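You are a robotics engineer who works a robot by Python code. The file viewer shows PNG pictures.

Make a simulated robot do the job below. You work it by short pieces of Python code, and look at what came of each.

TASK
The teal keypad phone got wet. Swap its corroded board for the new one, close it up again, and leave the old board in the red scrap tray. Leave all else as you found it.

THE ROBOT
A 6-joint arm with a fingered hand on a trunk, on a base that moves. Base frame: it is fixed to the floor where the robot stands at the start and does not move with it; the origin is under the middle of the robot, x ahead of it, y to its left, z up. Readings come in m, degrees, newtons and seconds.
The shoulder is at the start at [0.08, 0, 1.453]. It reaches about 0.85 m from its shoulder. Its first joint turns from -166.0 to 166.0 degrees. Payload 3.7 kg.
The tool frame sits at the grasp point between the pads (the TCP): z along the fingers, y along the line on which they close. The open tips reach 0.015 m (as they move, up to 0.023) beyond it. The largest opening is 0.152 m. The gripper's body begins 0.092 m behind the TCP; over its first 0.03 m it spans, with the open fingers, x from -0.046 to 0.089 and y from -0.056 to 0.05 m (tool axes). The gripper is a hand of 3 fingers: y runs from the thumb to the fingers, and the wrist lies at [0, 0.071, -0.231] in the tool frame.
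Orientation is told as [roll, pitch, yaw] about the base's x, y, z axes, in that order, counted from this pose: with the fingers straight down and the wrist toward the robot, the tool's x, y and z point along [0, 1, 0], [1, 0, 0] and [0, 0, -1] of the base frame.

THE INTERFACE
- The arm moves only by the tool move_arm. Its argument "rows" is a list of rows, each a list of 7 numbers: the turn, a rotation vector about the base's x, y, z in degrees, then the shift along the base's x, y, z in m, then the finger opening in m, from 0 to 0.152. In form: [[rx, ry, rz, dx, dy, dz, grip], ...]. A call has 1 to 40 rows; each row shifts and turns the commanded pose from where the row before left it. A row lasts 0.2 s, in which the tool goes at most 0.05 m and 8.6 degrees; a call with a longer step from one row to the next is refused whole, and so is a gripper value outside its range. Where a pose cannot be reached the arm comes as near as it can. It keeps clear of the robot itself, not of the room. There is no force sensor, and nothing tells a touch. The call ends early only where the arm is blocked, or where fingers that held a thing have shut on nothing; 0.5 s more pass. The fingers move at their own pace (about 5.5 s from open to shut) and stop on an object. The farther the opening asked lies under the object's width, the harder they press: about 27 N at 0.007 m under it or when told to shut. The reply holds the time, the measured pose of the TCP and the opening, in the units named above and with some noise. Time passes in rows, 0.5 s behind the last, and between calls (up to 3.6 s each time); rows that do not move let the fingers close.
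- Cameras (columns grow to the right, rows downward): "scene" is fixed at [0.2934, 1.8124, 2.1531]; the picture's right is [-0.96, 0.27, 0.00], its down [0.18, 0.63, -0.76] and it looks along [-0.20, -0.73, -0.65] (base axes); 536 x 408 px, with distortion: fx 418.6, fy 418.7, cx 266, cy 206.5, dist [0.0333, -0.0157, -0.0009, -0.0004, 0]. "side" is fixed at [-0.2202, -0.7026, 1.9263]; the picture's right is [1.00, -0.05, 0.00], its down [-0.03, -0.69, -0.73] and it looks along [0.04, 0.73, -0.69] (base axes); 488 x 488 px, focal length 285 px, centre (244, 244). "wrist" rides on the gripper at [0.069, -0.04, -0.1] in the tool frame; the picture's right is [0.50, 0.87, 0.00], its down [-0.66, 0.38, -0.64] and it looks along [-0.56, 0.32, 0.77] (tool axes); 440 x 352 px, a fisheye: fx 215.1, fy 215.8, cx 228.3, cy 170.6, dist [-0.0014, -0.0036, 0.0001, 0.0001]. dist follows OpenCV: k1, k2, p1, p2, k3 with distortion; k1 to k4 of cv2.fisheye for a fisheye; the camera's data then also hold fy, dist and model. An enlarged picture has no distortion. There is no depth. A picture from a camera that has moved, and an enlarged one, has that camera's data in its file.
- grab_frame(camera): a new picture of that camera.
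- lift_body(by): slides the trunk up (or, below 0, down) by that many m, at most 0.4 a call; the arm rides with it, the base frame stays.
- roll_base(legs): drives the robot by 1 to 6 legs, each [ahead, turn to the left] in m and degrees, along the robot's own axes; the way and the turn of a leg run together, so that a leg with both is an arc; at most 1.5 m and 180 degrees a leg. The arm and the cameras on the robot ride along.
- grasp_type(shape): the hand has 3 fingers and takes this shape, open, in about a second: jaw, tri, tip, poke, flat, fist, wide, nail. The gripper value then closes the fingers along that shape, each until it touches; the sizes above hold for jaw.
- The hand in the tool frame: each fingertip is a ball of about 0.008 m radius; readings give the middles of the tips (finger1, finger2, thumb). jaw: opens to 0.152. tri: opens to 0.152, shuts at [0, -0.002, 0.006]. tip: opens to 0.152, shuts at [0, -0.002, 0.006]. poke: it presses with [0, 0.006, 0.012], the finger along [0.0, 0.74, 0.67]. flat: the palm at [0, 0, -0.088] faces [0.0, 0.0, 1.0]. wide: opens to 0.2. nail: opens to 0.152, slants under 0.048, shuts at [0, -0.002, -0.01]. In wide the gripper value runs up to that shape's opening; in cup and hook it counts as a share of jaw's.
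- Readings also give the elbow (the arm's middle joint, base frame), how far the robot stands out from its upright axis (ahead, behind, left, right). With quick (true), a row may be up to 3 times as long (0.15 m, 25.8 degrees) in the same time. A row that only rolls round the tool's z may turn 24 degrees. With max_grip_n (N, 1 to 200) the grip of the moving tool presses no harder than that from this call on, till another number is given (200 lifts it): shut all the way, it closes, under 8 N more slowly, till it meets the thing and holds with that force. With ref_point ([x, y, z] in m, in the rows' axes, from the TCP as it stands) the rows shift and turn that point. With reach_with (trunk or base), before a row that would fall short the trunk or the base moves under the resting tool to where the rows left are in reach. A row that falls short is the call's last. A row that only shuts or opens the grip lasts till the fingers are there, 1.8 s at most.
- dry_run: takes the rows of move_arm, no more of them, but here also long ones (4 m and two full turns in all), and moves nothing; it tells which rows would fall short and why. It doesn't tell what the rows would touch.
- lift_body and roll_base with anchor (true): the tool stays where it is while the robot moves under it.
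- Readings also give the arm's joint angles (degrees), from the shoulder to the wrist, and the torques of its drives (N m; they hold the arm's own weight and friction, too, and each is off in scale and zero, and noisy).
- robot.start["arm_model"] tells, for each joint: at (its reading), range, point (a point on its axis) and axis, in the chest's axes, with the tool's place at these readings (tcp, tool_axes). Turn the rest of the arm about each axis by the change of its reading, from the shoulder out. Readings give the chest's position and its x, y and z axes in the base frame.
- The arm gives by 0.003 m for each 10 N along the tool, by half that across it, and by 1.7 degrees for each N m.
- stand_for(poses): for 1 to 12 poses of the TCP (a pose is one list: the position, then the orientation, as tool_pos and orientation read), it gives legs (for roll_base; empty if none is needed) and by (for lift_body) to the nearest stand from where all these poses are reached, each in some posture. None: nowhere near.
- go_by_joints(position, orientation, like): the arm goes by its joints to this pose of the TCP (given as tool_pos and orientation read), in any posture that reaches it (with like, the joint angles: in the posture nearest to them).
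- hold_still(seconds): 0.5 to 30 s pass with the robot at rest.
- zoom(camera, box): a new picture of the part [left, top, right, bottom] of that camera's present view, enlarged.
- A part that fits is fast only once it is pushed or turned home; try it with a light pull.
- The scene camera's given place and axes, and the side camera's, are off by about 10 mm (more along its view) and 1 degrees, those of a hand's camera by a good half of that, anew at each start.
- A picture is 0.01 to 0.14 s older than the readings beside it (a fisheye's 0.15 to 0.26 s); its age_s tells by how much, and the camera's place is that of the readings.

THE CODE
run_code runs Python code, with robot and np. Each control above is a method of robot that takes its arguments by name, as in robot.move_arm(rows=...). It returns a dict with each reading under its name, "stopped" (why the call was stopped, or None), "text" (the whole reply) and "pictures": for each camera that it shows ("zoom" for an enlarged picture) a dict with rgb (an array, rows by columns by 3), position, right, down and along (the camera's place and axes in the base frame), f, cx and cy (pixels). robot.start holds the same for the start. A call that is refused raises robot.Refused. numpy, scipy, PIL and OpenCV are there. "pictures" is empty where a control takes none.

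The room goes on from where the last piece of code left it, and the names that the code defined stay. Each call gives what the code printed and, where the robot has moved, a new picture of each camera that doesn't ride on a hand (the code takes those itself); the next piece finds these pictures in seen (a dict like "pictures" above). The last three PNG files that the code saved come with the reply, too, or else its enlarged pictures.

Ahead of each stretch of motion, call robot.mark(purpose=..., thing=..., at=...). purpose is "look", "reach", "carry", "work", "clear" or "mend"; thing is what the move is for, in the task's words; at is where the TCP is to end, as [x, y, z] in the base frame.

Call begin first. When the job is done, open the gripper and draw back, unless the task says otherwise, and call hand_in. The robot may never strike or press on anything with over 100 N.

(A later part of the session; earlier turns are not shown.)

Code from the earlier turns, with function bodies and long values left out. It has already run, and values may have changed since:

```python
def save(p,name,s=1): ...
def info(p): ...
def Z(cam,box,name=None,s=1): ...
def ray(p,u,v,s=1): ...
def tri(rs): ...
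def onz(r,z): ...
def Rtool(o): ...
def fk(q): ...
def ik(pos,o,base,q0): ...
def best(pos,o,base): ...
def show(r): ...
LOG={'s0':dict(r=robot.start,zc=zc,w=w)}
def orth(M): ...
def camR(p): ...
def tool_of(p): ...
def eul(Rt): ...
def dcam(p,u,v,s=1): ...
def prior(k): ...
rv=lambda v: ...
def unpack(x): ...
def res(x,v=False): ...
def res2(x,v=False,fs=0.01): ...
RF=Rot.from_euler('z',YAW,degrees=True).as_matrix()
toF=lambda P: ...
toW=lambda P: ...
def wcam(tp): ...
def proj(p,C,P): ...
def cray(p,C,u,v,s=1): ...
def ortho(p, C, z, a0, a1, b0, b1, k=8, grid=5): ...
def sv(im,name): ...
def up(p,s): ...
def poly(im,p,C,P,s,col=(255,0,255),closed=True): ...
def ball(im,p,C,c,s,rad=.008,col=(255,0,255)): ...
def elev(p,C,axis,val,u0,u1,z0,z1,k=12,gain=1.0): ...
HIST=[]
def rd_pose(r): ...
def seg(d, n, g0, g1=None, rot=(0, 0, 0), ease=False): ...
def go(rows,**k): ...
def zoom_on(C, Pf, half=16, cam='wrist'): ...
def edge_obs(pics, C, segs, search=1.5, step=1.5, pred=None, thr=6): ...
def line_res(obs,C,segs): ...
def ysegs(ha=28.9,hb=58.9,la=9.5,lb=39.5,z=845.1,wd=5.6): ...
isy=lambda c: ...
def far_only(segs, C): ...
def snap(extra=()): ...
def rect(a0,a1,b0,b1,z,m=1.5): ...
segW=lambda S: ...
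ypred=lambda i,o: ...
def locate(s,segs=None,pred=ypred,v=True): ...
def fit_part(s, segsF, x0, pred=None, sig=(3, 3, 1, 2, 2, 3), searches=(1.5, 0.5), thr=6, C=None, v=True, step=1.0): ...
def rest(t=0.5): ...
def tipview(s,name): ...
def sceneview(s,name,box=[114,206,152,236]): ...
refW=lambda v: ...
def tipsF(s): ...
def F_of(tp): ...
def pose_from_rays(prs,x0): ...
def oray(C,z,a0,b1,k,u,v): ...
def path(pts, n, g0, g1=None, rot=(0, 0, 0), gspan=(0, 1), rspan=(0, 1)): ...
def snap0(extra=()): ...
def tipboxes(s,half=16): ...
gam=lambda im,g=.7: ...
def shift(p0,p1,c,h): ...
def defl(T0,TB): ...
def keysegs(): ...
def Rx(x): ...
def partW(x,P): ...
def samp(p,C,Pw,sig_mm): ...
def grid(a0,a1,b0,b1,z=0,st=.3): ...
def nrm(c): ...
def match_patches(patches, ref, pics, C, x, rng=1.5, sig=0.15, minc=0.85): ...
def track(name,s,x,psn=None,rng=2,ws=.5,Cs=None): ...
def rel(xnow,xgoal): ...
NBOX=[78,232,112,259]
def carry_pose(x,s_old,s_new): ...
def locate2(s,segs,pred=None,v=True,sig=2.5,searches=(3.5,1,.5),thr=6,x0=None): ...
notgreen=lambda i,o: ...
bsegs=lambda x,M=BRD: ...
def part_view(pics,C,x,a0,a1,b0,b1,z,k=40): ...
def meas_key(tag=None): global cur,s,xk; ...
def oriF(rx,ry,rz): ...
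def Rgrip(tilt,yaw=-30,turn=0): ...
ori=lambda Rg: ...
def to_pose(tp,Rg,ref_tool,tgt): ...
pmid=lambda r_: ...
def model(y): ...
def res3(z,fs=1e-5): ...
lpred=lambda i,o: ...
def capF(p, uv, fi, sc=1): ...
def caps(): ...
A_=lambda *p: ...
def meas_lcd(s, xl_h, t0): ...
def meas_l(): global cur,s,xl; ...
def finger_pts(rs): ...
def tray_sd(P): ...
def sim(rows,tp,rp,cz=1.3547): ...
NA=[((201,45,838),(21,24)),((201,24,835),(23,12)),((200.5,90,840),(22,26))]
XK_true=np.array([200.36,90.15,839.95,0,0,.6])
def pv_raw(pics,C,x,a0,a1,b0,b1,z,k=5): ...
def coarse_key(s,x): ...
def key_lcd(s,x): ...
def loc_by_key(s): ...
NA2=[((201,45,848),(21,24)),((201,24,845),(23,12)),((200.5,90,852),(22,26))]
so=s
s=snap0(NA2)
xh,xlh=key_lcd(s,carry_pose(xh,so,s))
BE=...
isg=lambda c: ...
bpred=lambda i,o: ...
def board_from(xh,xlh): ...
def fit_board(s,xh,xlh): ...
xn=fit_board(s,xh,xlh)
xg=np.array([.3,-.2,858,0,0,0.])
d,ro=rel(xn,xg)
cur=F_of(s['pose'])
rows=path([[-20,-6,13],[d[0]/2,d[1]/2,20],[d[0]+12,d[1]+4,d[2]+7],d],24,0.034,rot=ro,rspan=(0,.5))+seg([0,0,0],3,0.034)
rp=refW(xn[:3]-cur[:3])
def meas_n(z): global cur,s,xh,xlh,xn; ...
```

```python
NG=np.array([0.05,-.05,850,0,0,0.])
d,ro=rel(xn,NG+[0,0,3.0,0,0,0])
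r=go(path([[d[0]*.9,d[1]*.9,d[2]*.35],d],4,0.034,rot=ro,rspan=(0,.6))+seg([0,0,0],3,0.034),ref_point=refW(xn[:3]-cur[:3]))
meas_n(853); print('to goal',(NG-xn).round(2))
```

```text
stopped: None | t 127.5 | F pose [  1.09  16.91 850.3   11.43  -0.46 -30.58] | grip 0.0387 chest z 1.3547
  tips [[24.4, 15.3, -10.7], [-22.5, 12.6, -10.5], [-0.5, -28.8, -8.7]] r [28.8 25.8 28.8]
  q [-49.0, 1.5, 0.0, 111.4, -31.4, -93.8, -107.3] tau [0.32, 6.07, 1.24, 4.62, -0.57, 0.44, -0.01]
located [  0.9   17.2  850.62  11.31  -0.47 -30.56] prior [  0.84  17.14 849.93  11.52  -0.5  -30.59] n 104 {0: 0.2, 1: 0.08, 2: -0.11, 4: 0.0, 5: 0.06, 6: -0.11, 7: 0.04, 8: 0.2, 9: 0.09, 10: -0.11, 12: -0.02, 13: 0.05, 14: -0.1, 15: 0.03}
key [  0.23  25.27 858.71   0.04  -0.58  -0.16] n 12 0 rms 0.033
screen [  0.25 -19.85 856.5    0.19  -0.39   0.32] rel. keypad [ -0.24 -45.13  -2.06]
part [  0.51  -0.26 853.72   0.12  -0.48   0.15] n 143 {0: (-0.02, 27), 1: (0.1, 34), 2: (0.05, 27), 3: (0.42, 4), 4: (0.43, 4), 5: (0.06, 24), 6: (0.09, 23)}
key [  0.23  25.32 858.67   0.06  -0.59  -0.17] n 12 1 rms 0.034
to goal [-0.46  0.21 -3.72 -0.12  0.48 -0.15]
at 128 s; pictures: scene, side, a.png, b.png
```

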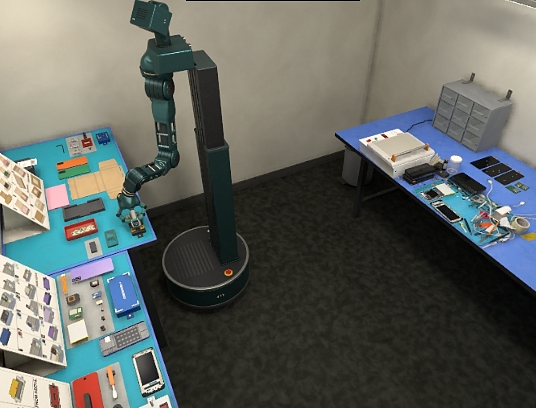

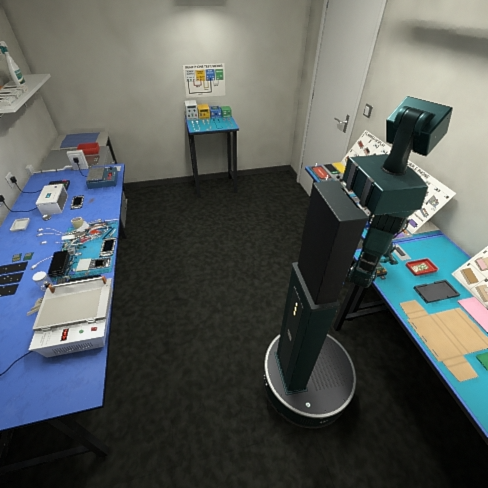

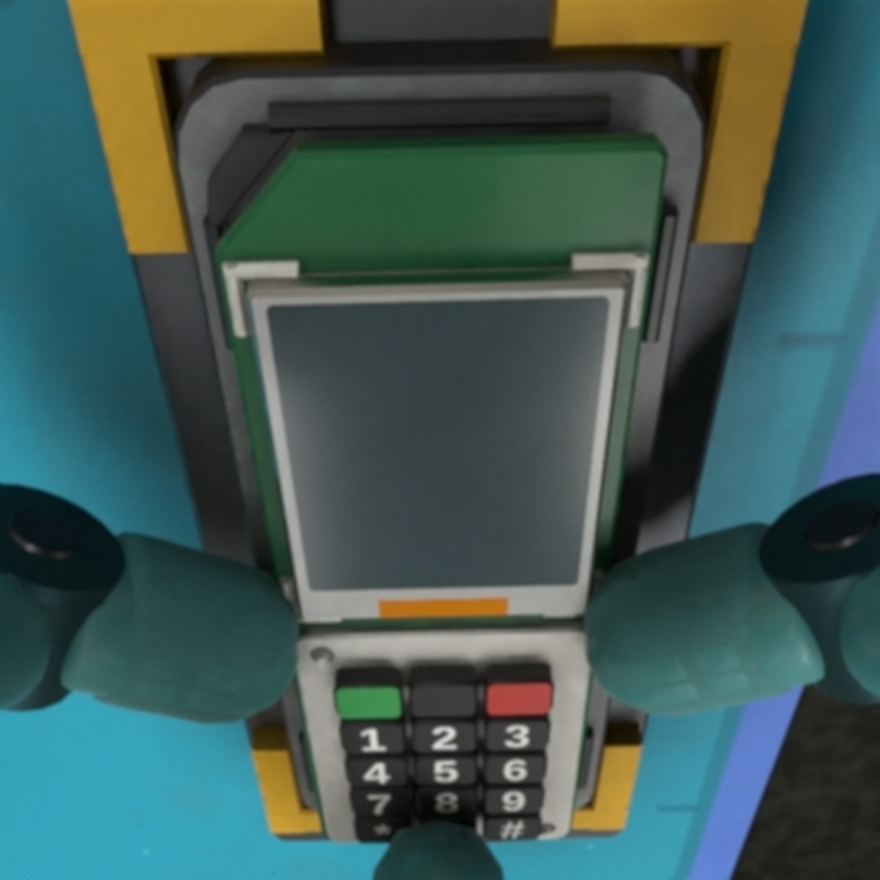

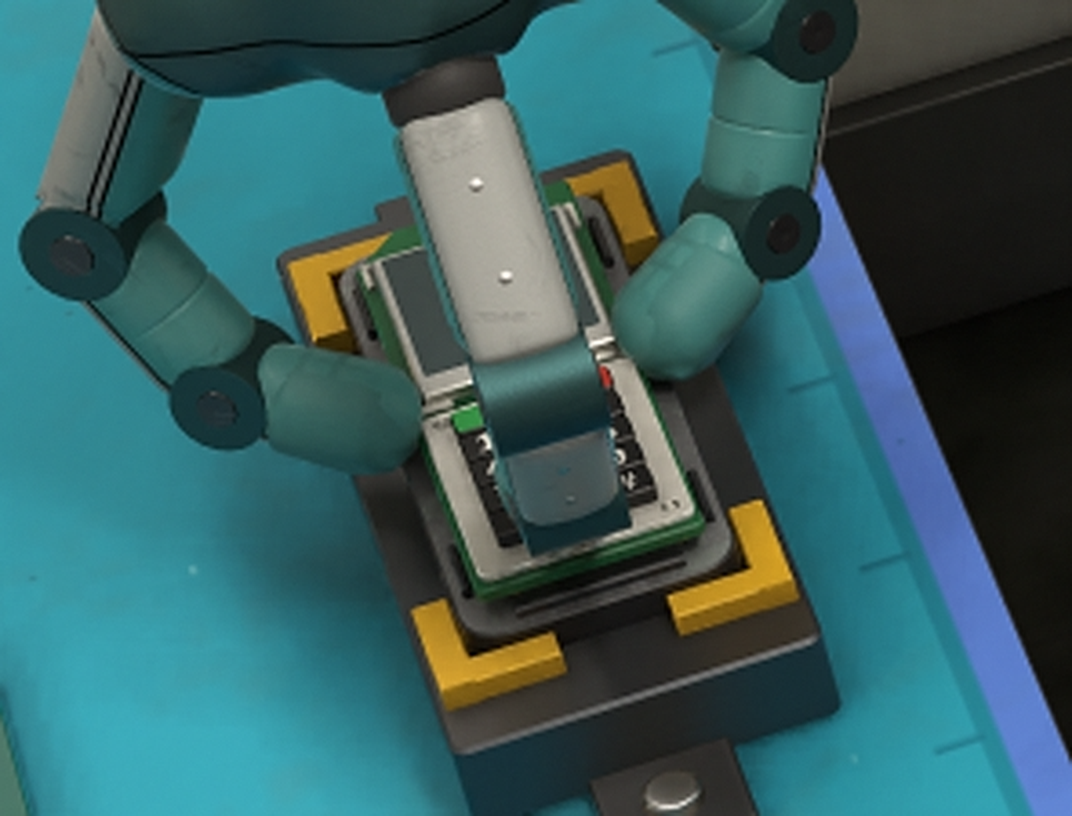

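```python
import inspect
meas_n(853.7)
print(xn)
```

```text
located [  0.9   17.2  850.62  11.31  -0.47 -30.56] prior [  0.84  17.14 849.93  11.52  -0.5  -30.59] n 104 {0: 0.2, 1: 0.08, 2: -0.11, 4: 0.0, 5: 0.06, 6: -0.11, 7: 0.04, 8: 0.19, 9: 0.1, 10: -0.12, 12: -0.02, 13: 0.05, 14: -0.1, 15: 0.03}
key [  0.24  25.26 858.71   0.04  -0.58  -0.16] n 12 0 rms 0.037
screen [  0.22 -19.94 856.64   0.    -0.45   0.26] rel. keypad [ -0.24 -45.2   -2.07]
part [  0.48  -0.3  853.76   0.02  -0.51   0.1 ] n 143 {0: (-0.04, 27), 1: (0.07, 34), 2: (0.04, 27), 3: (0.41, 4), 4: (0.44, 4), 5: (0.06, 24), 6: (0.09, 23)}
key [  0.23  25.31 858.67   0.06  -0.59  -0.17] n 12 1 rms 0.038
[  0.4796  -0.3025 853.7634   0.0182  -0.5139   0.1041]
at 128 s; pictures: a.png, b.png
```

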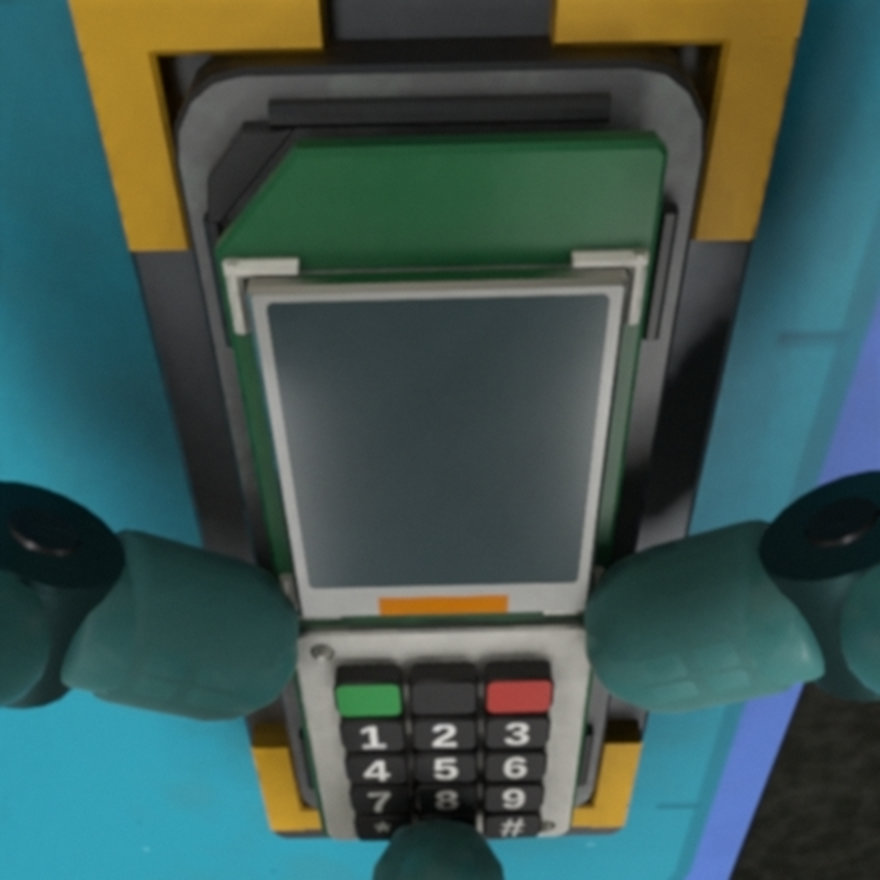

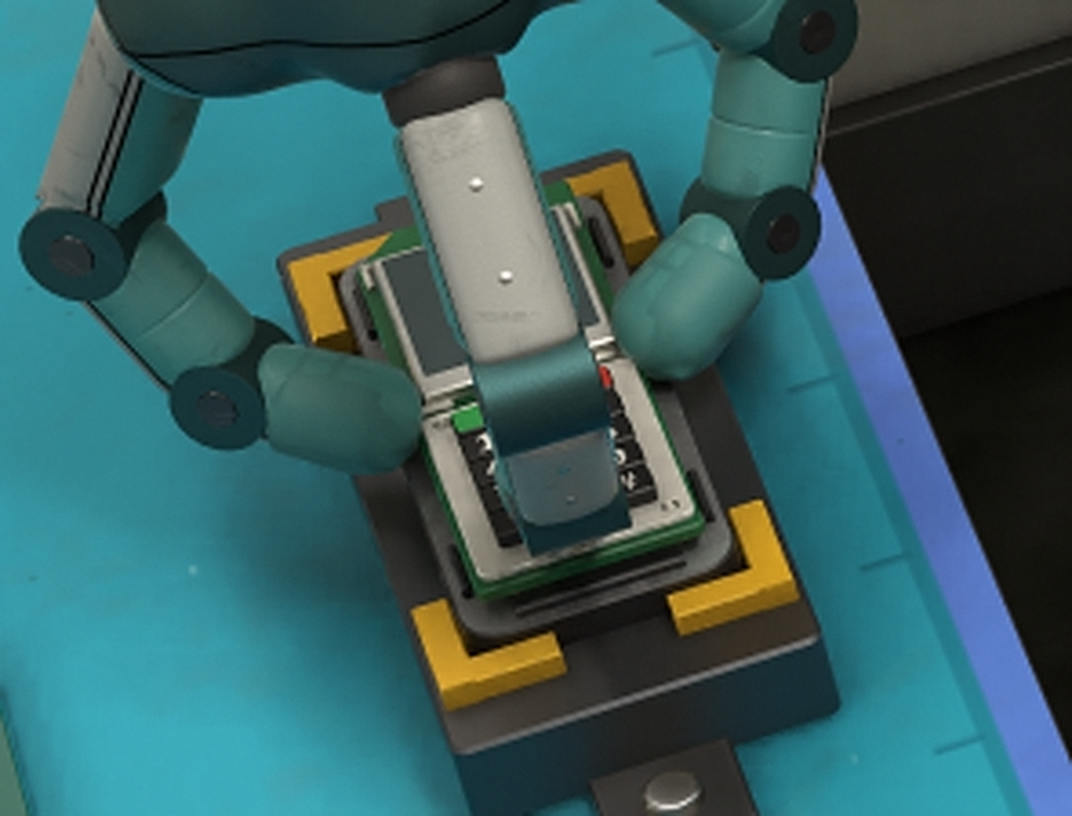

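```python
robot.mark(purpose='carry',thing='new board',at=toW([0.0005,0.0174,0.8475]).tolist())
rows=seg([-0.45,0.25,-1.2],2,0.034)+seg([0,0,-1.3],2,0.034)+seg([0,0,0],3,0.034)
r=go(rows)
meas_n(851.3)
```

```text
stopped: None | t 129.4 | F pose [  0.87  17.36 848.3   11.43  -0.46 -30.58] | grip 0.0387 chest z 1.3547
  tips [[24.4, 15.3, -10.7], [-22.5, 12.6, -10.5], [-0.5, -28.8, -8.7]] r [28.8 25.8 28.8]
  q [-49.2, 1.4, 0.0, 111.0, -31.5, -93.5, -107.0] tau [0.14, 6.0, 1.17, 4.6, -0.52, 0.36, -0.01]
located [  0.06  17.79 848.51  11.27  -0.46 -30.56] prior [  0.06  17.54 848.07  11.49  -0.49 -30.56] n 106 {0: 0.23, 1: 0.09, 2: -0.04, 4: -0.03, 5: 0.06, 6: -0.11, 7: 0.02, 8: 0.21, 9: 0.09, 10: -0.05, 12: 0.01, 13: 0.05, 14: -0.11, 15: 0.03}
key [ -0.55  25.86 856.66   0.1   -0.49  -0.2 ] n 12 0 rms 0.033
screen [ -0.58 -19.31 854.51   0.11  -0.33   0.24] rel. keypad [ -0.24 -45.18  -2.05]
part [ -0.32  -0.13 851.68   0.1   -0.41   0.03] n 143 {0: (-0.05, 27), 1: (-0.03, 34), 2: (-0.01, 26), 3: (0.0, 4), 4: (0.05, 4), 5: (0.07, 24), 6: (0.08, 24)}
key [ -0.55  25.9  856.62   0.11  -0.5   -0.22] n 12 1 rms 0.035
at 129 s; pictures: scene, side, a.png, b.png
```

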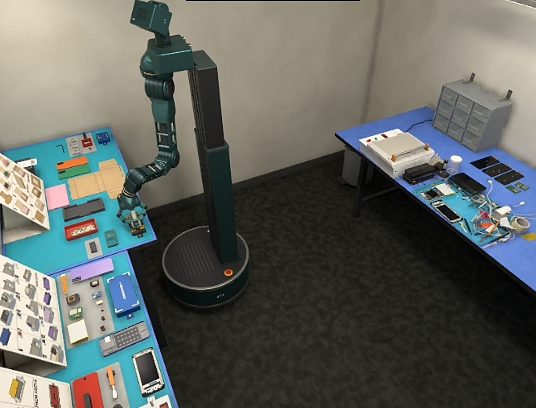

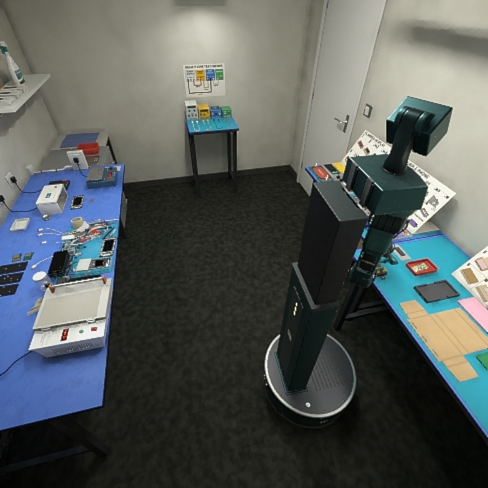

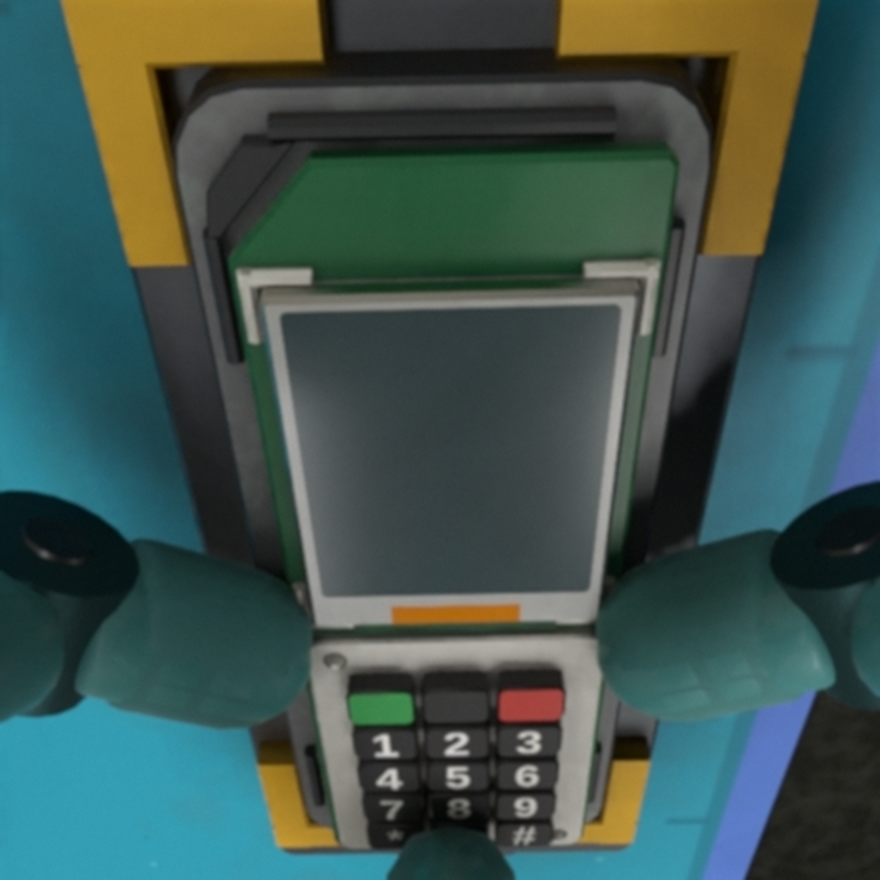

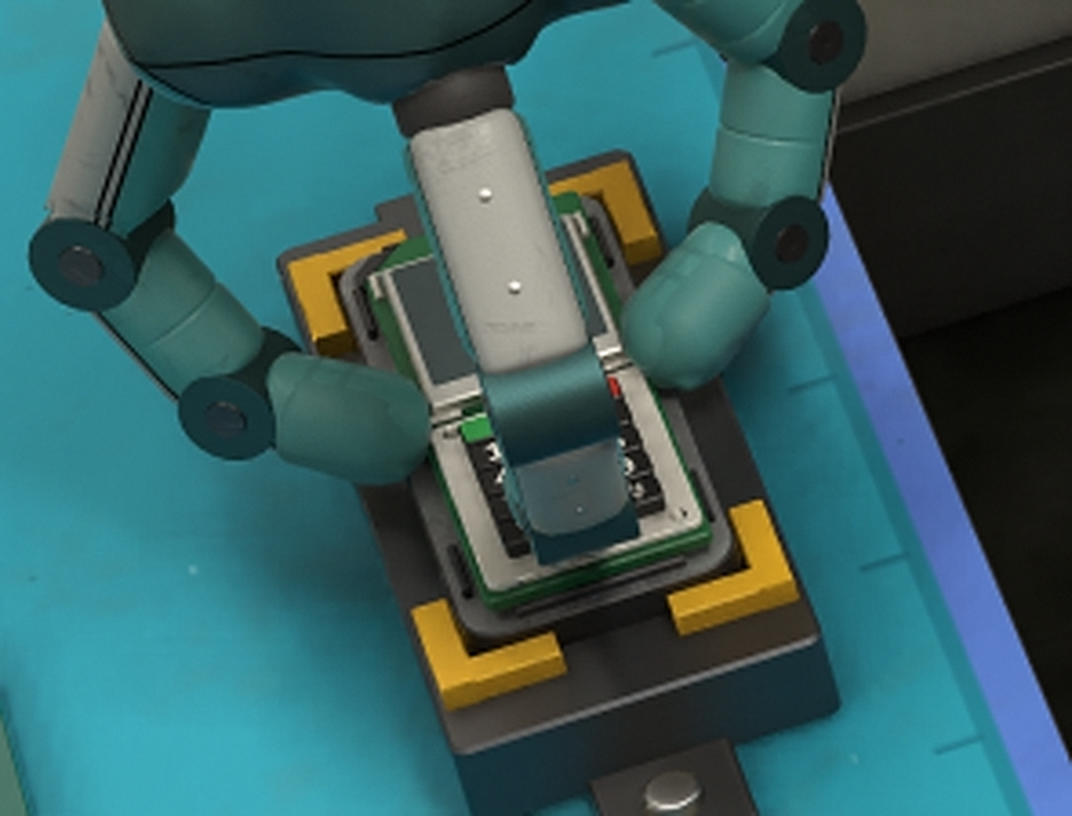

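```python
rows=seg([0.25,-0.1,-1.3],3,0.034)+seg([0,0,0],3,0.034)
r=go(rows)
meas_n(850.5)
```

```text
stopped: None | t 131.1 | F pose [  0.56  17.32 847.    11.47  -0.61 -30.66] | grip 0.0395 chest z 1.3547
  tips [[24.4, 15.3, -10.7], [-22.8, 13.3, -11.6], [-0.6, -28.1, -10.1]] r [28.8 26.4 28.1]
  q [-49.3, 1.4, 0.0, 110.7, -31.5, -93.3, -106.8] tau [0.18, 4.75, 1.23, 4.09, -0.37, 0.34, -0.02]
located [  0.24  17.82 847.44  11.23  -0.53 -30.58] prior [  0.35  17.89 846.71  11.5   -0.58 -30.6 ] n 107 {0: 0.25, 1: 0.09, 2: 0.03, 4: 0.01, 5: 0.06, 6: -0.11, 7: 0.04, 8: 0.22, 9: 0.1, 10: -0.03, 12: 0.0, 13: 0.05, 14: -0.1, 15: 0.05}
key [ -0.3   25.83 856.03   0.74  -0.29  -0.36] n 11 0 rms 0.034
screen [ -0.45 -19.32 853.42   0.68  -0.14   0.07] rel. keypad [ -0.21 -45.18  -2.07]
part [ -0.13   0.05 850.77   0.71  -0.21  -0.11] n 142 {0: (-0.03, 26), 1: (0.11, 34), 2: (0.02, 27), 3: (0.15, 4), 4: (0.17, 4), 5: (0.05, 23), 6: (0.06, 24)}
key [ -0.3   25.86 856.     0.76  -0.3   -0.38] n 11 1 rms 0.036
at 131 s; pictures: scene, side, a.png, b.png
```

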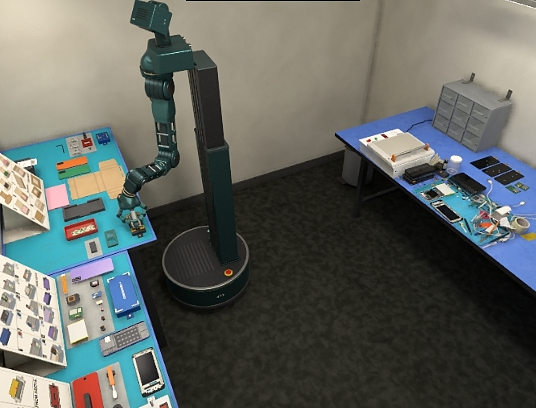

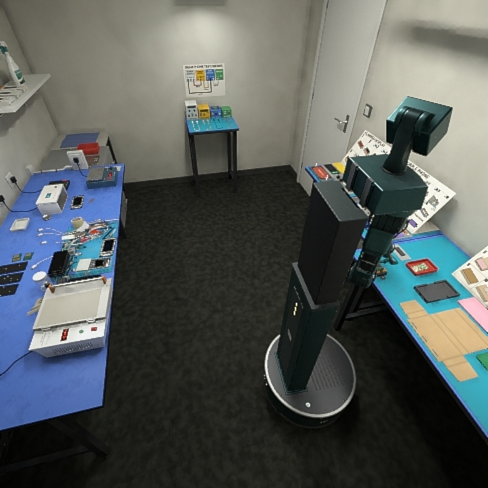

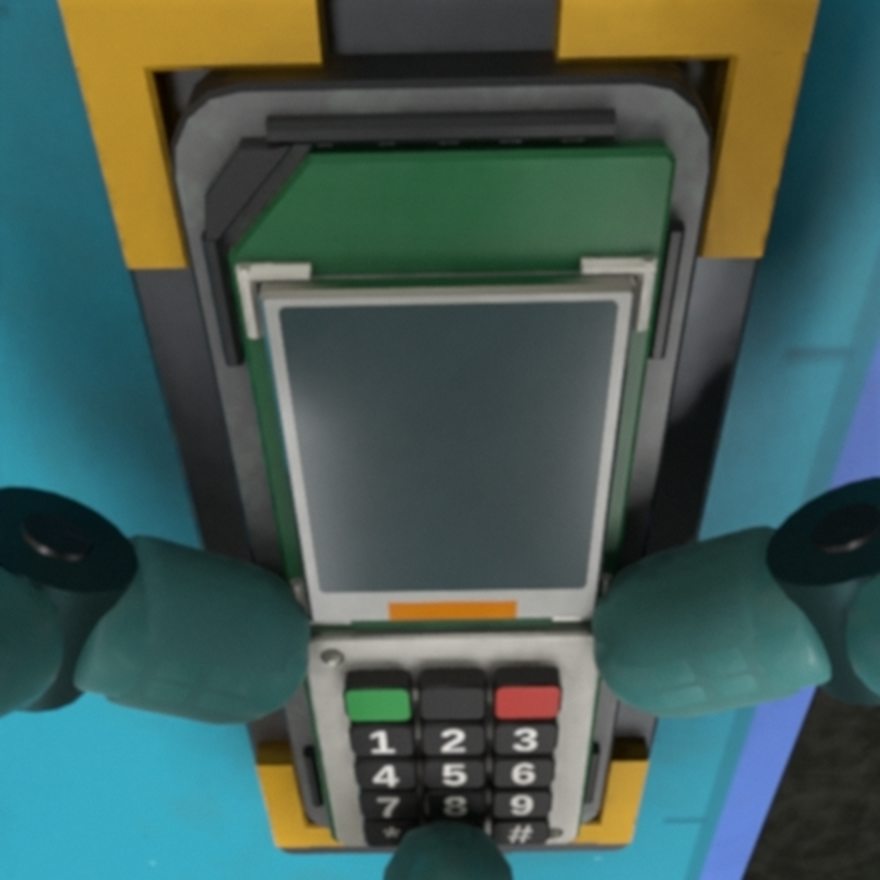

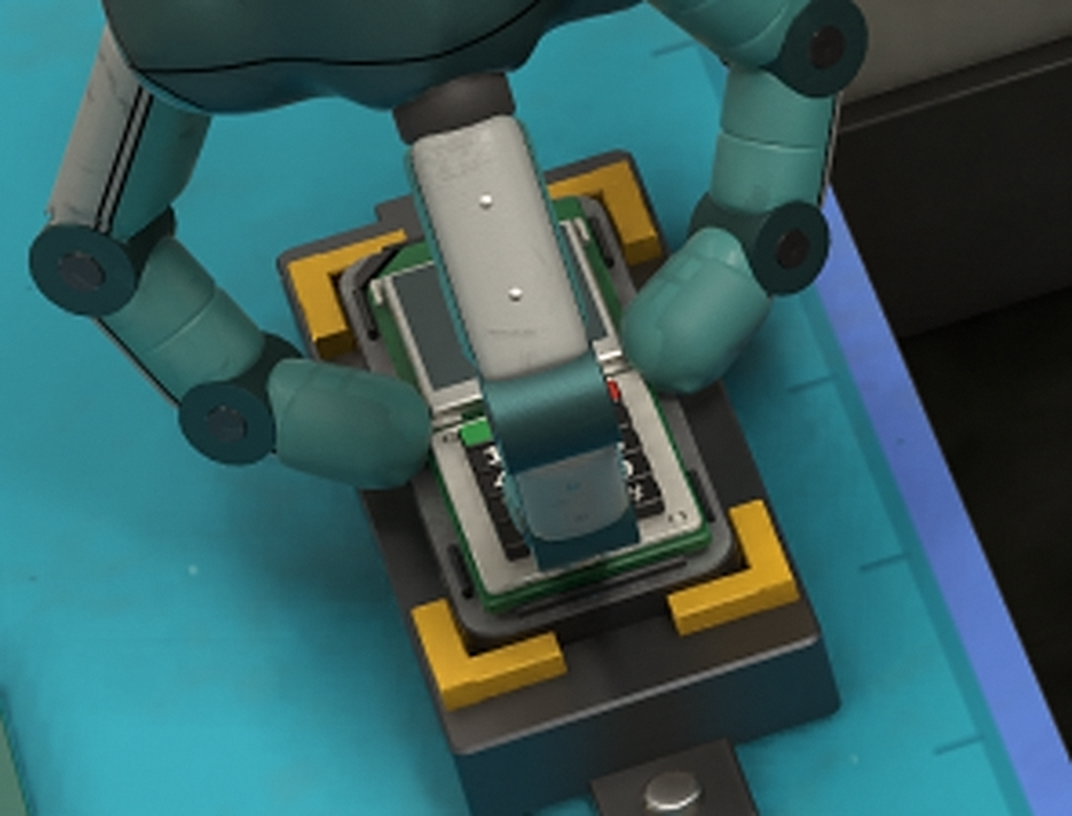

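```python
rows=seg([0.1,-0.55,0],2,0.034)+seg([0,0,0],3,0.034)
r=go(rows)
meas_n(850.5)
```

```text
stopped: None | t 132.6 | F pose [  0.84  17.16 846.9   11.43  -0.46 -30.58] | grip 0.0384 chest z 1.3547
  tips [[24.4, 15.3, -10.7], [-21.3, 11.7, -11.8], [-0.6, -28.1, -10.1]] r [28.8 24.3 28.1]
  q [-49.1, 1.4, 0.0, 110.6, -31.4, -93.3, -106.9] tau [0.7, 5.07, 1.29, 3.75, -0.72, 0.35, -0.03]
located [  0.5   17.67 847.25  11.22  -0.42 -30.59] prior [  0.56  17.76 846.59  11.47  -0.45 -30.57] n 111 {0: 0.24, 1: 0.1, 2: 0.02, 4: -0.0, 5: 0.05, 6: -0.11, 7: 0.04, 8: 0.2, 9: 0.09, 10: 0.03, 12: -0.01, 13: 0.06, 14: -0.1, 15: 0.03}
key [ -0.26  25.67 855.88   0.38  -0.48  -0.26] n 11 0 rms 0.034
screen [ -0.22 -19.41 853.46   0.39  -0.29   0.29] rel. keypad [ -0.2  -45.09  -2.11]
part [  0.    -0.03 850.74   0.39  -0.38   0.12] n 144 {0: (-0.04, 27), 1: (-0.03, 34), 2: (0.04, 27), 3: (0.19, 4), 4: (0.21, 4), 5: (0.05, 24), 6: (0.08, 24)}
key [ -0.27  25.74 855.83   0.41  -0.48  -0.27] n 11 1 rms 0.034
at 133 s; pictures: scene, side, a.png, b.png
```

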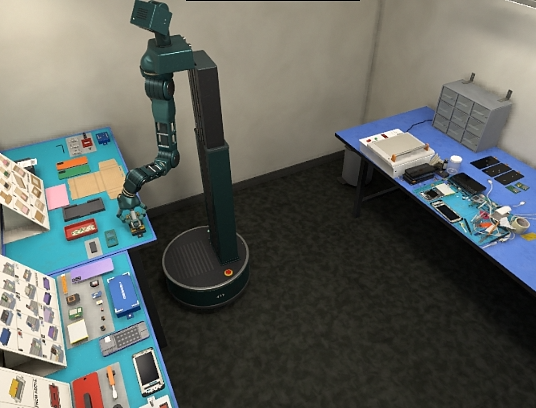

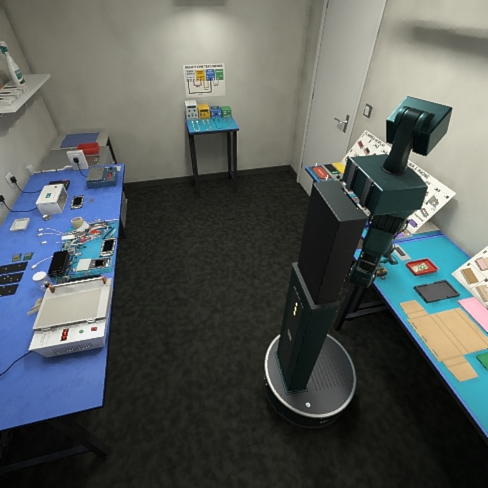

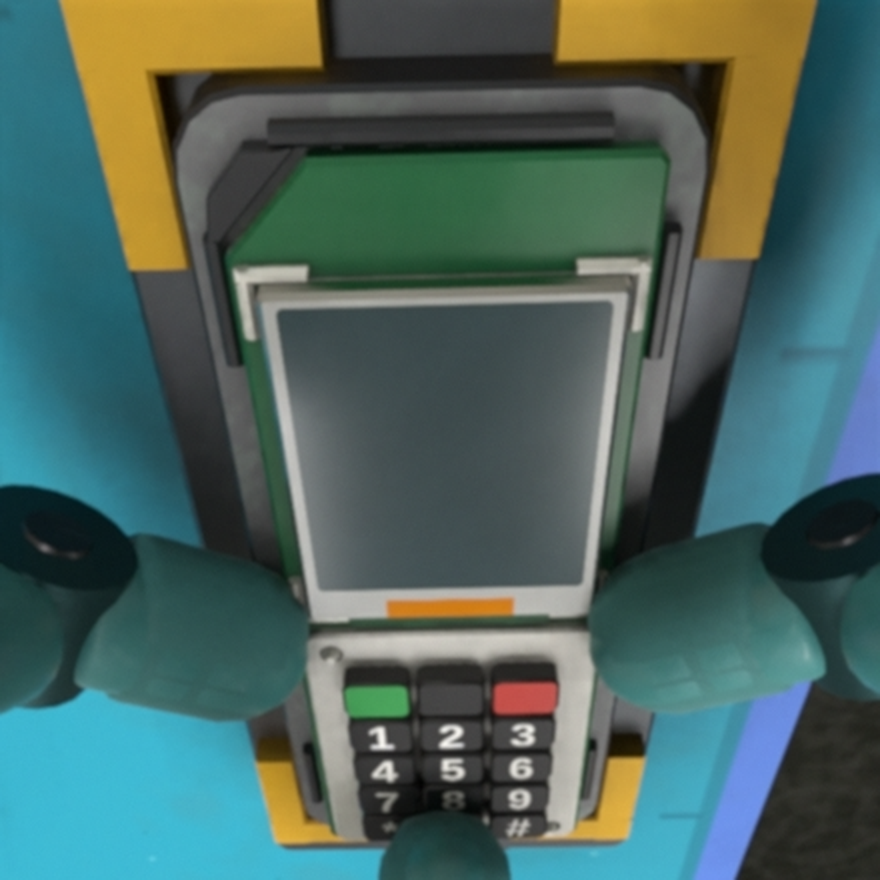

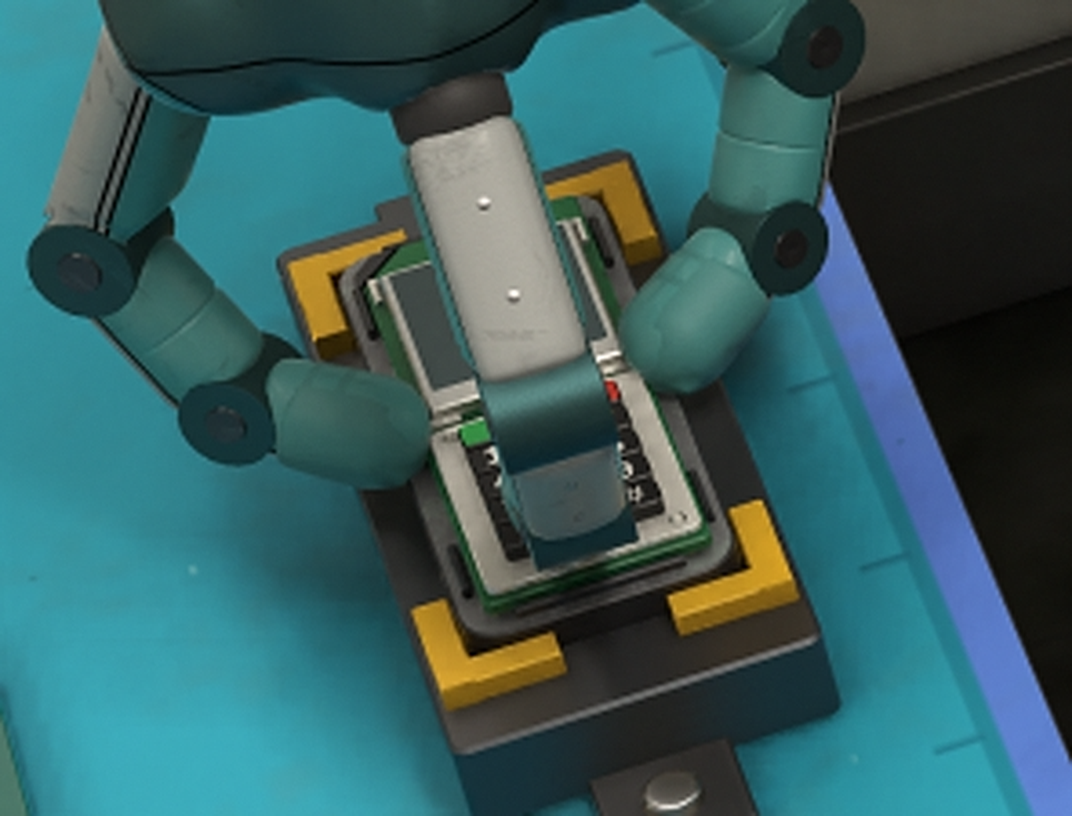

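```python
for i,(rows,r) in enumerate(HIST):
    R_=np.array(rows); ft=np.array(r['fingertips'])*1000
    print(i,r['clock'],len(rows),'d',(RF.T@R_[:,3:6].sum(0)*1000).round(1),'g',R_[0,6].round(4),R_[-1,6].round(4),'w',r['grip_width'],'r',np.hypot(ft[:,0],ft[:,1]).round(1),'z',ft[:,2].round(1),F_of(rd_pose(r)).round(1))
```

```text
0 11.6 12 d [  6.4  -6.6 -45.3] g 0.1407 0.082 w 0.08 r [47.9 48.6 47.8] z [5.9 5.5 5.6] [-10.   -0.3 874.3  -0.1  -0.    0. ]
1 16.2 10 d [ -0.7  -0.3 -16.4] g 0.0808 0.058 w 0.0597 r [30.  29.8 42.2] z [3.3 3.4 6.3] [-13.9  -0.7 858.2   0.    0.2  -0.4]
2 17.4 5 d [-2.1 -0.  -2.8] g 0.058 0.058 w 0.0597 r [33.6 33.7 41.9] z [5.3 3.9 6.8] [-12.2  -0.2 857.2   0.1  -0.1  -0.3]
3 18.0 2 d [ 0.   0.  -1.3] g 0.058 0.058 w 0.0599 r [33.6 34.1 41.9] z [5.3 5.  6.8] [-12.8  -0.8 857.    0.1  -0.3  -0.3]
4 18.9 2 d [0. 0. 0.] g 0.058 0.058 w 0.0594 r [32.4 32.3 41.9] z [5.1 5.  6.8] [-12.9  -0.9 856.8   0.2  -0.3  -0.3]
5 21.2 11 d [-0.6  0.  14. ] g 0.058 0.058 w 0.0574 r [36.9 36.9 37.9] z [5.4 6.2 7.1] [-14.6  -0.8 867.7  -0.    0.   -0.4]
6 23.3 9 d [  1.2   0.8 -10.3] g 0.0628 0.077 w 0.0768 r [46.4 45.4 47.4] z [5.8 5.9 6.3] [-12.4  -0.5 856.8  -0.    0.    0.2]
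7 24.9 4 d [0. 0. 0.] g 0.045 0.045 w 0.0596 r [33.7 33.6 41.4] z [4.7 5.  5.6] [-12.2  -0.4 856.6  -0.    0.    0.1]
8 25.8 4 d [ 0.   0.  -0.8] g 0.045 0.045 w 0.0576 r [26.3 26.3 42.5] z [3.2 3.1 5.9] [-14.7  -0.1 858.1  -0.1   0.3   0.1]
9 26.9 5 d [-2.8  0.   0. ] g 0.045 0.045 w 0.0582 r [25.2 23.6 44.1] z [2.2 2.8 5.7] [-16.9  -0.8 857.3  -0.1  -1.6   0. ]
10 28.2 4 d [0. 0. 5.] g 0.045 0.045 w 0.0581 r [20.4 21.7 44.2] z [0.2 0.6 6.8] [-15.   -0.2 861.3   0.2  -2.    0.1]
11 29.8 7 d [ 0.  0. 18.] g 0.045 0.045 w 0.0581 r [22.4 24.4 44.2] z [1.9 1.9 6.8] [-15.6   0.5 879.4   0.1  -2.1   0.1]
12 33.1 14 d [ 96.7 -57.2 -38.5] g 0.045 0.045 w 0.0581 r [22.4 24.4 44.2] z [1.9 1.9 6.8] [ 81.5 -55.  840.8  -1.3  -1.9  -1.4]
13 34.4 4 d [ 0.   0.  -4.5] g 0.045 0.045 w 0.0588 r [28.9 27.9 41.7] z [3.6 3.1 5.4] [ 81.1 -56.  836.5  -1.1  -2.1  -1.4]
14 35.9 1 d [0. 0. 0.] g 0.08 0.08 w 0.0804 r [48.2 47.6 49.1] z [5.5 4.6 5.6] [ 81.9 -57.1 836.   -1.   -1.8  -1.4]
15 39.0 13 d [-85.   78.6  53.6] g 0.08 0.12 w 0.1179 r [68.3 67.6 67.8] z [6.7 6.  6.6] [ -2.8  22.6 889.8  -0.2  -0.1   0. ]
16 46.2 19 d [  0.   0. -15.] g 0.139 0.048 w 0.0483 r [32.  32.6 32.8] z [ -9.7 -10.3 -10.3] [ -3.6  22.8 874.7  -0.2  -0.1   0. ]
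17 47.9 8 d [ -1.4   3.5 -17.4] g 0.0462 0.039 w 0.0396 r [27.3 27.3 27.5] z [ -9.5  -9.8 -10.2] [ -5.   25.9 855.2  -0.2  -0.1   0. ]
18 48.8 3 d [-0.2 -0.  -4. ] g 0.039 0.039 w 0.0396 r [27.3 27.3 27.5] z [ -9.5  -9.8 -10.2] [ -6.   26.8 850.5  -0.2  -0.1   0. ]
19 49.5 3 d [-0.2 -0.  -2. ] g 0.039 0.039 w 0.0396 r [27.3 27.3 27.5] z [ -9.5  -9.8 -10.2] [ -4.4  27.1 850.9  -0.2  -0.1   0. ]
20 50.4 3 d [-0.2 -0.  -2. ] g 0.039 0.039 w 0.0396 r [27.3 27.3 27.5] z [ -9.5  -9.8 -10.2] [ -4.9  25.4 849.   -0.2  -0.1   0. ]
21 51.1 3 d [ 1.3 -0.3 -1.1] g 0.039 0.039 w 0.0397 r [27.3 27.3 27.5] z [ -9.5  -9.8 -10.2] [ -4.3  25.9 848.6  -0.2  -0.1   0. ]
22 52.6 2 d [0. 0. 0.] g 0.015 0.015 w 0.0346 r [24.8 25.8 24.9] z [-10.5  -9.8 -10.4] [ -4.7  26.4 848.4  -0.1  -0.1   0. ]
23 54.3 6 d [0. 0. 5.] g 0.015 0.015 w 0.0321 r [24.8 24.4 24.2] z [-10.5 -10.2 -10.2] [ -4.8  25.2 852.1  -0.2  -0.1   0. ]
24 58.8 20 d [199.7  64.  -10.6] g 0.015 0.015 w 0.0325 r [24.8 24.  24.2] z [-10.5 -11.  -10.2] [195.8  89.7 841.1  -0.4  -2.1   0.5]
25 60.1 4 d [ 1.8 -0.1 -4.2] g 0.015 0.015 w 0.0326 r [24.8 24.  24.2] z [-10.5 -11.  -10.2] [197.4  90.4 837.2  -0.1  -2.7   1. ]
26 61.4 4 d [-0.2  0.  -2.4] g 0.015 0.015 w 0.0326 r [24.8 24.  24.2] z [-10.5 -11.  -10.2] [198.1  89.1 835.1  -0.1  -2.7   0.9]
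27 62.7 4 d [-0.   0.2 -2.8] g 0.015 0.015 w 0.0331 r [24.8 24.  24.2] z [-10.5 -11.  -10.2] [197.4  90.  833.5  -0.1  -2.8   0.9]
28 64.8 6 d [ 0.   0.  13.4] g 0.015 0.046 w 0.0471 r [30.6 31.  30.2] z [-10.1 -10.6  -9.7] [196.9  89.1 846.4  -0.1  -2.7   0.9]
29 68.5 18 d [-200.7  -97.5   11.8] g 0.046 0.046 w 0.0471 r [30.6 31.  30.2] z [-10.1 -10.6  -9.7] [  3.6  -4.7 861.6  13.8   0.2 -30. ]
30 70.0 7 d [ -2.9   0.1 -13.2] g 0.046 0.046 w 0.0471 r [30.6 31.  30.2] z [-10.1 -10.6  -9.7] [ -1.7  -3.9 847.8  14.2  -0.1 -30. ]
31 72.8 3 d [ 0.9  0.  -0.3] g 0.046 0.0 w 0.0349 r [27.5  8.3 29.6] z [-10.4 -10.4 -11.2] [  0.4  -3.7 847.6  14.3   0.  -30. ]
32 75.4 6 d [-0.  -0.5  3.2] g 0.048 0.048 w 0.0489 r [31.7 33.1 31.4] z [-9.  -9.6 -9. ] [  2.4  -4.4 851.6  14.3  -0.1 -30. ]
33 76.9 5 d [-0.4 -0.   1.1] g 0.048 0.043 w 0.0431 r [30.5 29.9 30.1] z [ -9.5 -10.2  -9. ] [  2.3  -4.4 851.6  14.3  -0.1 -30. ]
34 79.3 2 d [0. 0. 0.] g 0.0 0.0 w 0.0227 r [27.6  4.5 25.4] z [ -8.9 -11.7  -8.7] [  2.3  -4.5 852.   14.3  -0.1 -30.1]
35 80.8 5 d [0. 0. 5.] g 0.0 0.0 w 0.0227 r [27.6  3.5 25.1] z [ -8.9 -11.9  -8.8] [ -0.8  -3.9 855.6  14.3  -0.1 -30. ]
36 85.7 22 d [202.2  64.6 -11.8] g 0.0 0.0 w 0.0227 r [27.6  3.6 25.1] z [ -8.9 -12.9  -8.8] [204.4  60.1 844.8  15.   -0.8 -30.2]
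37 87.2 5 d [ 0.9  0.5 -5.3] g 0.0 0.0 w 0.0224 r [27.6  3.6 26.4] z [ -8.9 -12.9  -9. ] [204.   60.4 838.9  14.3  -0.4 -30.2]
38 88.5 4 d [ 0.  -0.1 -2.3] g 0.0 0.0 w 0.0224 r [27.6  3.6 26.4] z [ -8.9 -12.9  -9. ] [204.8  60.  837.   14.3  -0.4 -30.2]
39 90.7 5 d [ 0.  0. 16.] g 0.048 0.048 w 0.0497 r [32.3 31.3 32.7] z [ -8.7 -10.   -9.4] [205.2  60.5 853.4  14.8  -0.  -30.5]
40 94.6 18 d [-203.9  -44.8    2.5] g 0.0481 0.049 w 0.049 r [32.3 32.9 32.7] z [-8.7 -9.2 -9.4] [  1.   14.7 856.3  14.3  -0.4 -30.1]
41 95.7 5 d [-0.4  1.7 -6.7] g 0.049 0.049 w 0.049 r [32.3 32.9 32.7] z [-8.7 -9.2 -9.4] [ -0.4  17.6 850.6  14.3  -0.4 -30.1]
42 99.1 5 d [-0.  -0.3 -1.7] g 0.049 0.0 w 0.0254 r [30.9  3.6 27.1] z [ -9.6 -12.6  -8.9] [  0.9  16.1 847.6  14.3  -0.4 -30.1]
43 100.1 5 d [0. 0. 6.] g 0.0 0.0 w 0.0245 r [30.3  3.6 27.1] z [ -8.9 -12.6  -8.9] [  0.1  17.  855.4  14.3  -0.4 -30.1]
44 105.2 23 d [226.2 -70.6   1.6] g 0.0 0.0 w 0.0241 r [30.3  3.6 27.1] z [ -8.9 -12.6  -8.9] [ 242.1  -70.   854.    -0.   -12.5 -117. ]
45 106.7 5 d [ 0.  -0.7 -6.5] g 0.0 0.0 w 0.0241 r [30.3  3.6 27.1] z [ -8.9 -12.6  -8.9] [ 240.6  -72.6  850.2    0.3   -9.2 -117. ]
46 108.1 1 d [0. 0. 0.] g 0.05 0.05 w 0.0536 r [37.6 31.8 33.6] z [-1.1 -8.9 -8.5] [ 240.1  -71.8  852.7    0.4   -9.2 -117. ]
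47 112.4 21 d [-37.3 154.1  -5.1] g 0.05 0.048 w 0.0489 r [32.4 31.8 33.1] z [-10.1  -8.9 -10. ] [201.9  82.7 844.2  13.8   0.1 -29.6]
48 114.8 9 d [  1.   -0.9 -10.3] g 0.048 0.048 w 0.0489 r [32.4 31.8 33.1] z [-10.1  -8.9 -10. ] [202.   82.  835.7  13.7  -0.  -29.6]
49 116.1 6 d [ 0.7 -0.4 -1.8] g 0.048 0.048 w 0.0489 r [32.4 31.8 33.1] z [-10.1  -8.9 -10. ] [203.5  81.7 834.5  17.    0.1 -29.3]
50 117.8 4 d [0. 0. 0.] g 0.034 0.034 w 0.0385 r [28.8 25.8 28.8] z [-10.7 -10.5  -8.7] [203.5  81.7 834.5  17.    0.1 -29.3]
51 119.7 7 d [ 0.  0. 10.] g 0.034 0.034 w 0.039 r [28.8 25.8 28.8] z [-10.7 -10.5  -8.7] [204.6  81.2 844.5  17.    0.1 -29.3]
52 125.6 27 d [-203.3  -64.4   11.2] g 0.034 0.034 w 0.0389 r [28.8 25.8 28.8] z [-10.7 -10.5  -8.7] [ -0.2  17.5 852.8  12.5   0.3 -30.8]
53 127.5 7 d [ 1.  -0.1 -3.8] g 0.034 0.034 w 0.0387 r [28.8 25.8 28.8] z [-10.7 -10.5  -8.7] [  1.1  16.9 850.3  11.4  -0.5 -30.6]
54 129.4 7 d [-0.5  0.3 -2.5] g 0.034 0.034 w 0.0387 r [28.8 25.8 28.8] z [-10.7 -10.5  -8.7] [  0.9  17.4 848.3  11.4  -0.5 -30.6]
55 131.1 6 d [ 0.2 -0.1 -1.3] g 0.034 0.034 w 0.0395 r [28.8 26.4 28.1] z [-10.7 -11.6 -10.1] [  0.6  17.3 847.   11.5  -0.6 -30.7]
56 132.6 5 d [ 0.1 -0.6  0. ] g 0.034 0.034 w 0.0384 r [28.8 24.3 28.1] z [-10.7 -11.8 -10.1] [  0.8  17.2 846.9  11.4  -0.5 -30.6]
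at 133 s; pictures: none, as the robot has not moved
```

```python
robot.mark(purpose='clear',thing='new board',at=toW([0.0005,0.0174,0.864]).tolist())
rows=seg([0,0,0.3],5,0.037,0.047)+seg([0,0,0],1,0.047)+seg([0,0,16],6,0.047,ease=True)+seg([0,0,0],2,0.047)
r=go(rows)
so=s; s=snap([((0,-19.5,853),(21,24)),((0,-42,850),(23,12)),((0,25,855),(22,26))]); s['sc']=Z('scene',[118,206,152,236]); cur=locate(s)
xh,xlh=key_lcd(s,np.array([0,25.4,855,0,0,0.])); xn=fit_board(s,xh,xlh); track('key',s,xh,s['sc'])
save(zoom_on(s['C'],(0,-5,850),(33,55)),'a.png',2); save(s['sc'],'b.png',2)
```

```text
stopped: None | t 135.8 | F pose [  3.38  15.56 862.    11.52  -0.51 -30.58] | grip 0.0487 chest z 1.3547
  tips [[27.5, 15.5, -9.3], [-26.8, 16.4, -9.9], [-0.7, -31.3, -9.8]] r [31.6 31.4 31.3]
  q [-48.8, 2.1, 0.0, 113.4, -31.4, -95.9, -108.9] tau [0.22, 6.2, 1.17, 4.46, -0.58, 0.46, 0.02]
located [  1.83  16.16 862.6   11.31  -0.48 -30.57] prior [  2.71  15.83 861.34  11.57  -0.53 -30.61] n 122 {0: 0.23, 1: 0.06, 2: 0.02, 3: 0.05, 4: -0.02, 5: 0.07, 6: -0.11, 7: -0.01, 8: 0.23, 9: 0.08, 10: 0.03, 11: 0.06, 12: -0.02, 13: 0.07, 14: -0.11, 15: 0.04}
key [  0.29  25.35 854.97   0.01  -0.24  -0.49] n 14 0 rms 0.029
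screen [  0.2  -19.87 852.9    0.07  -0.16   0.04] rel. keypad [ -0.12 -45.23  -2.02]
part [  0.52   0.1  850.04   0.04  -0.2    0.05] n 139 {0: (0.07, 27), 1: (0.0, 34), 2: (-0.02, 27), 4: (0.28, 3), 5: (0.04, 24), 6: (0.11, 24)}
key [  0.28  25.31 855.02  -0.    -0.14  -0.39] n 14 4 rms 0.041
at 136 s; pictures: scene, side, a.png, b.png
```

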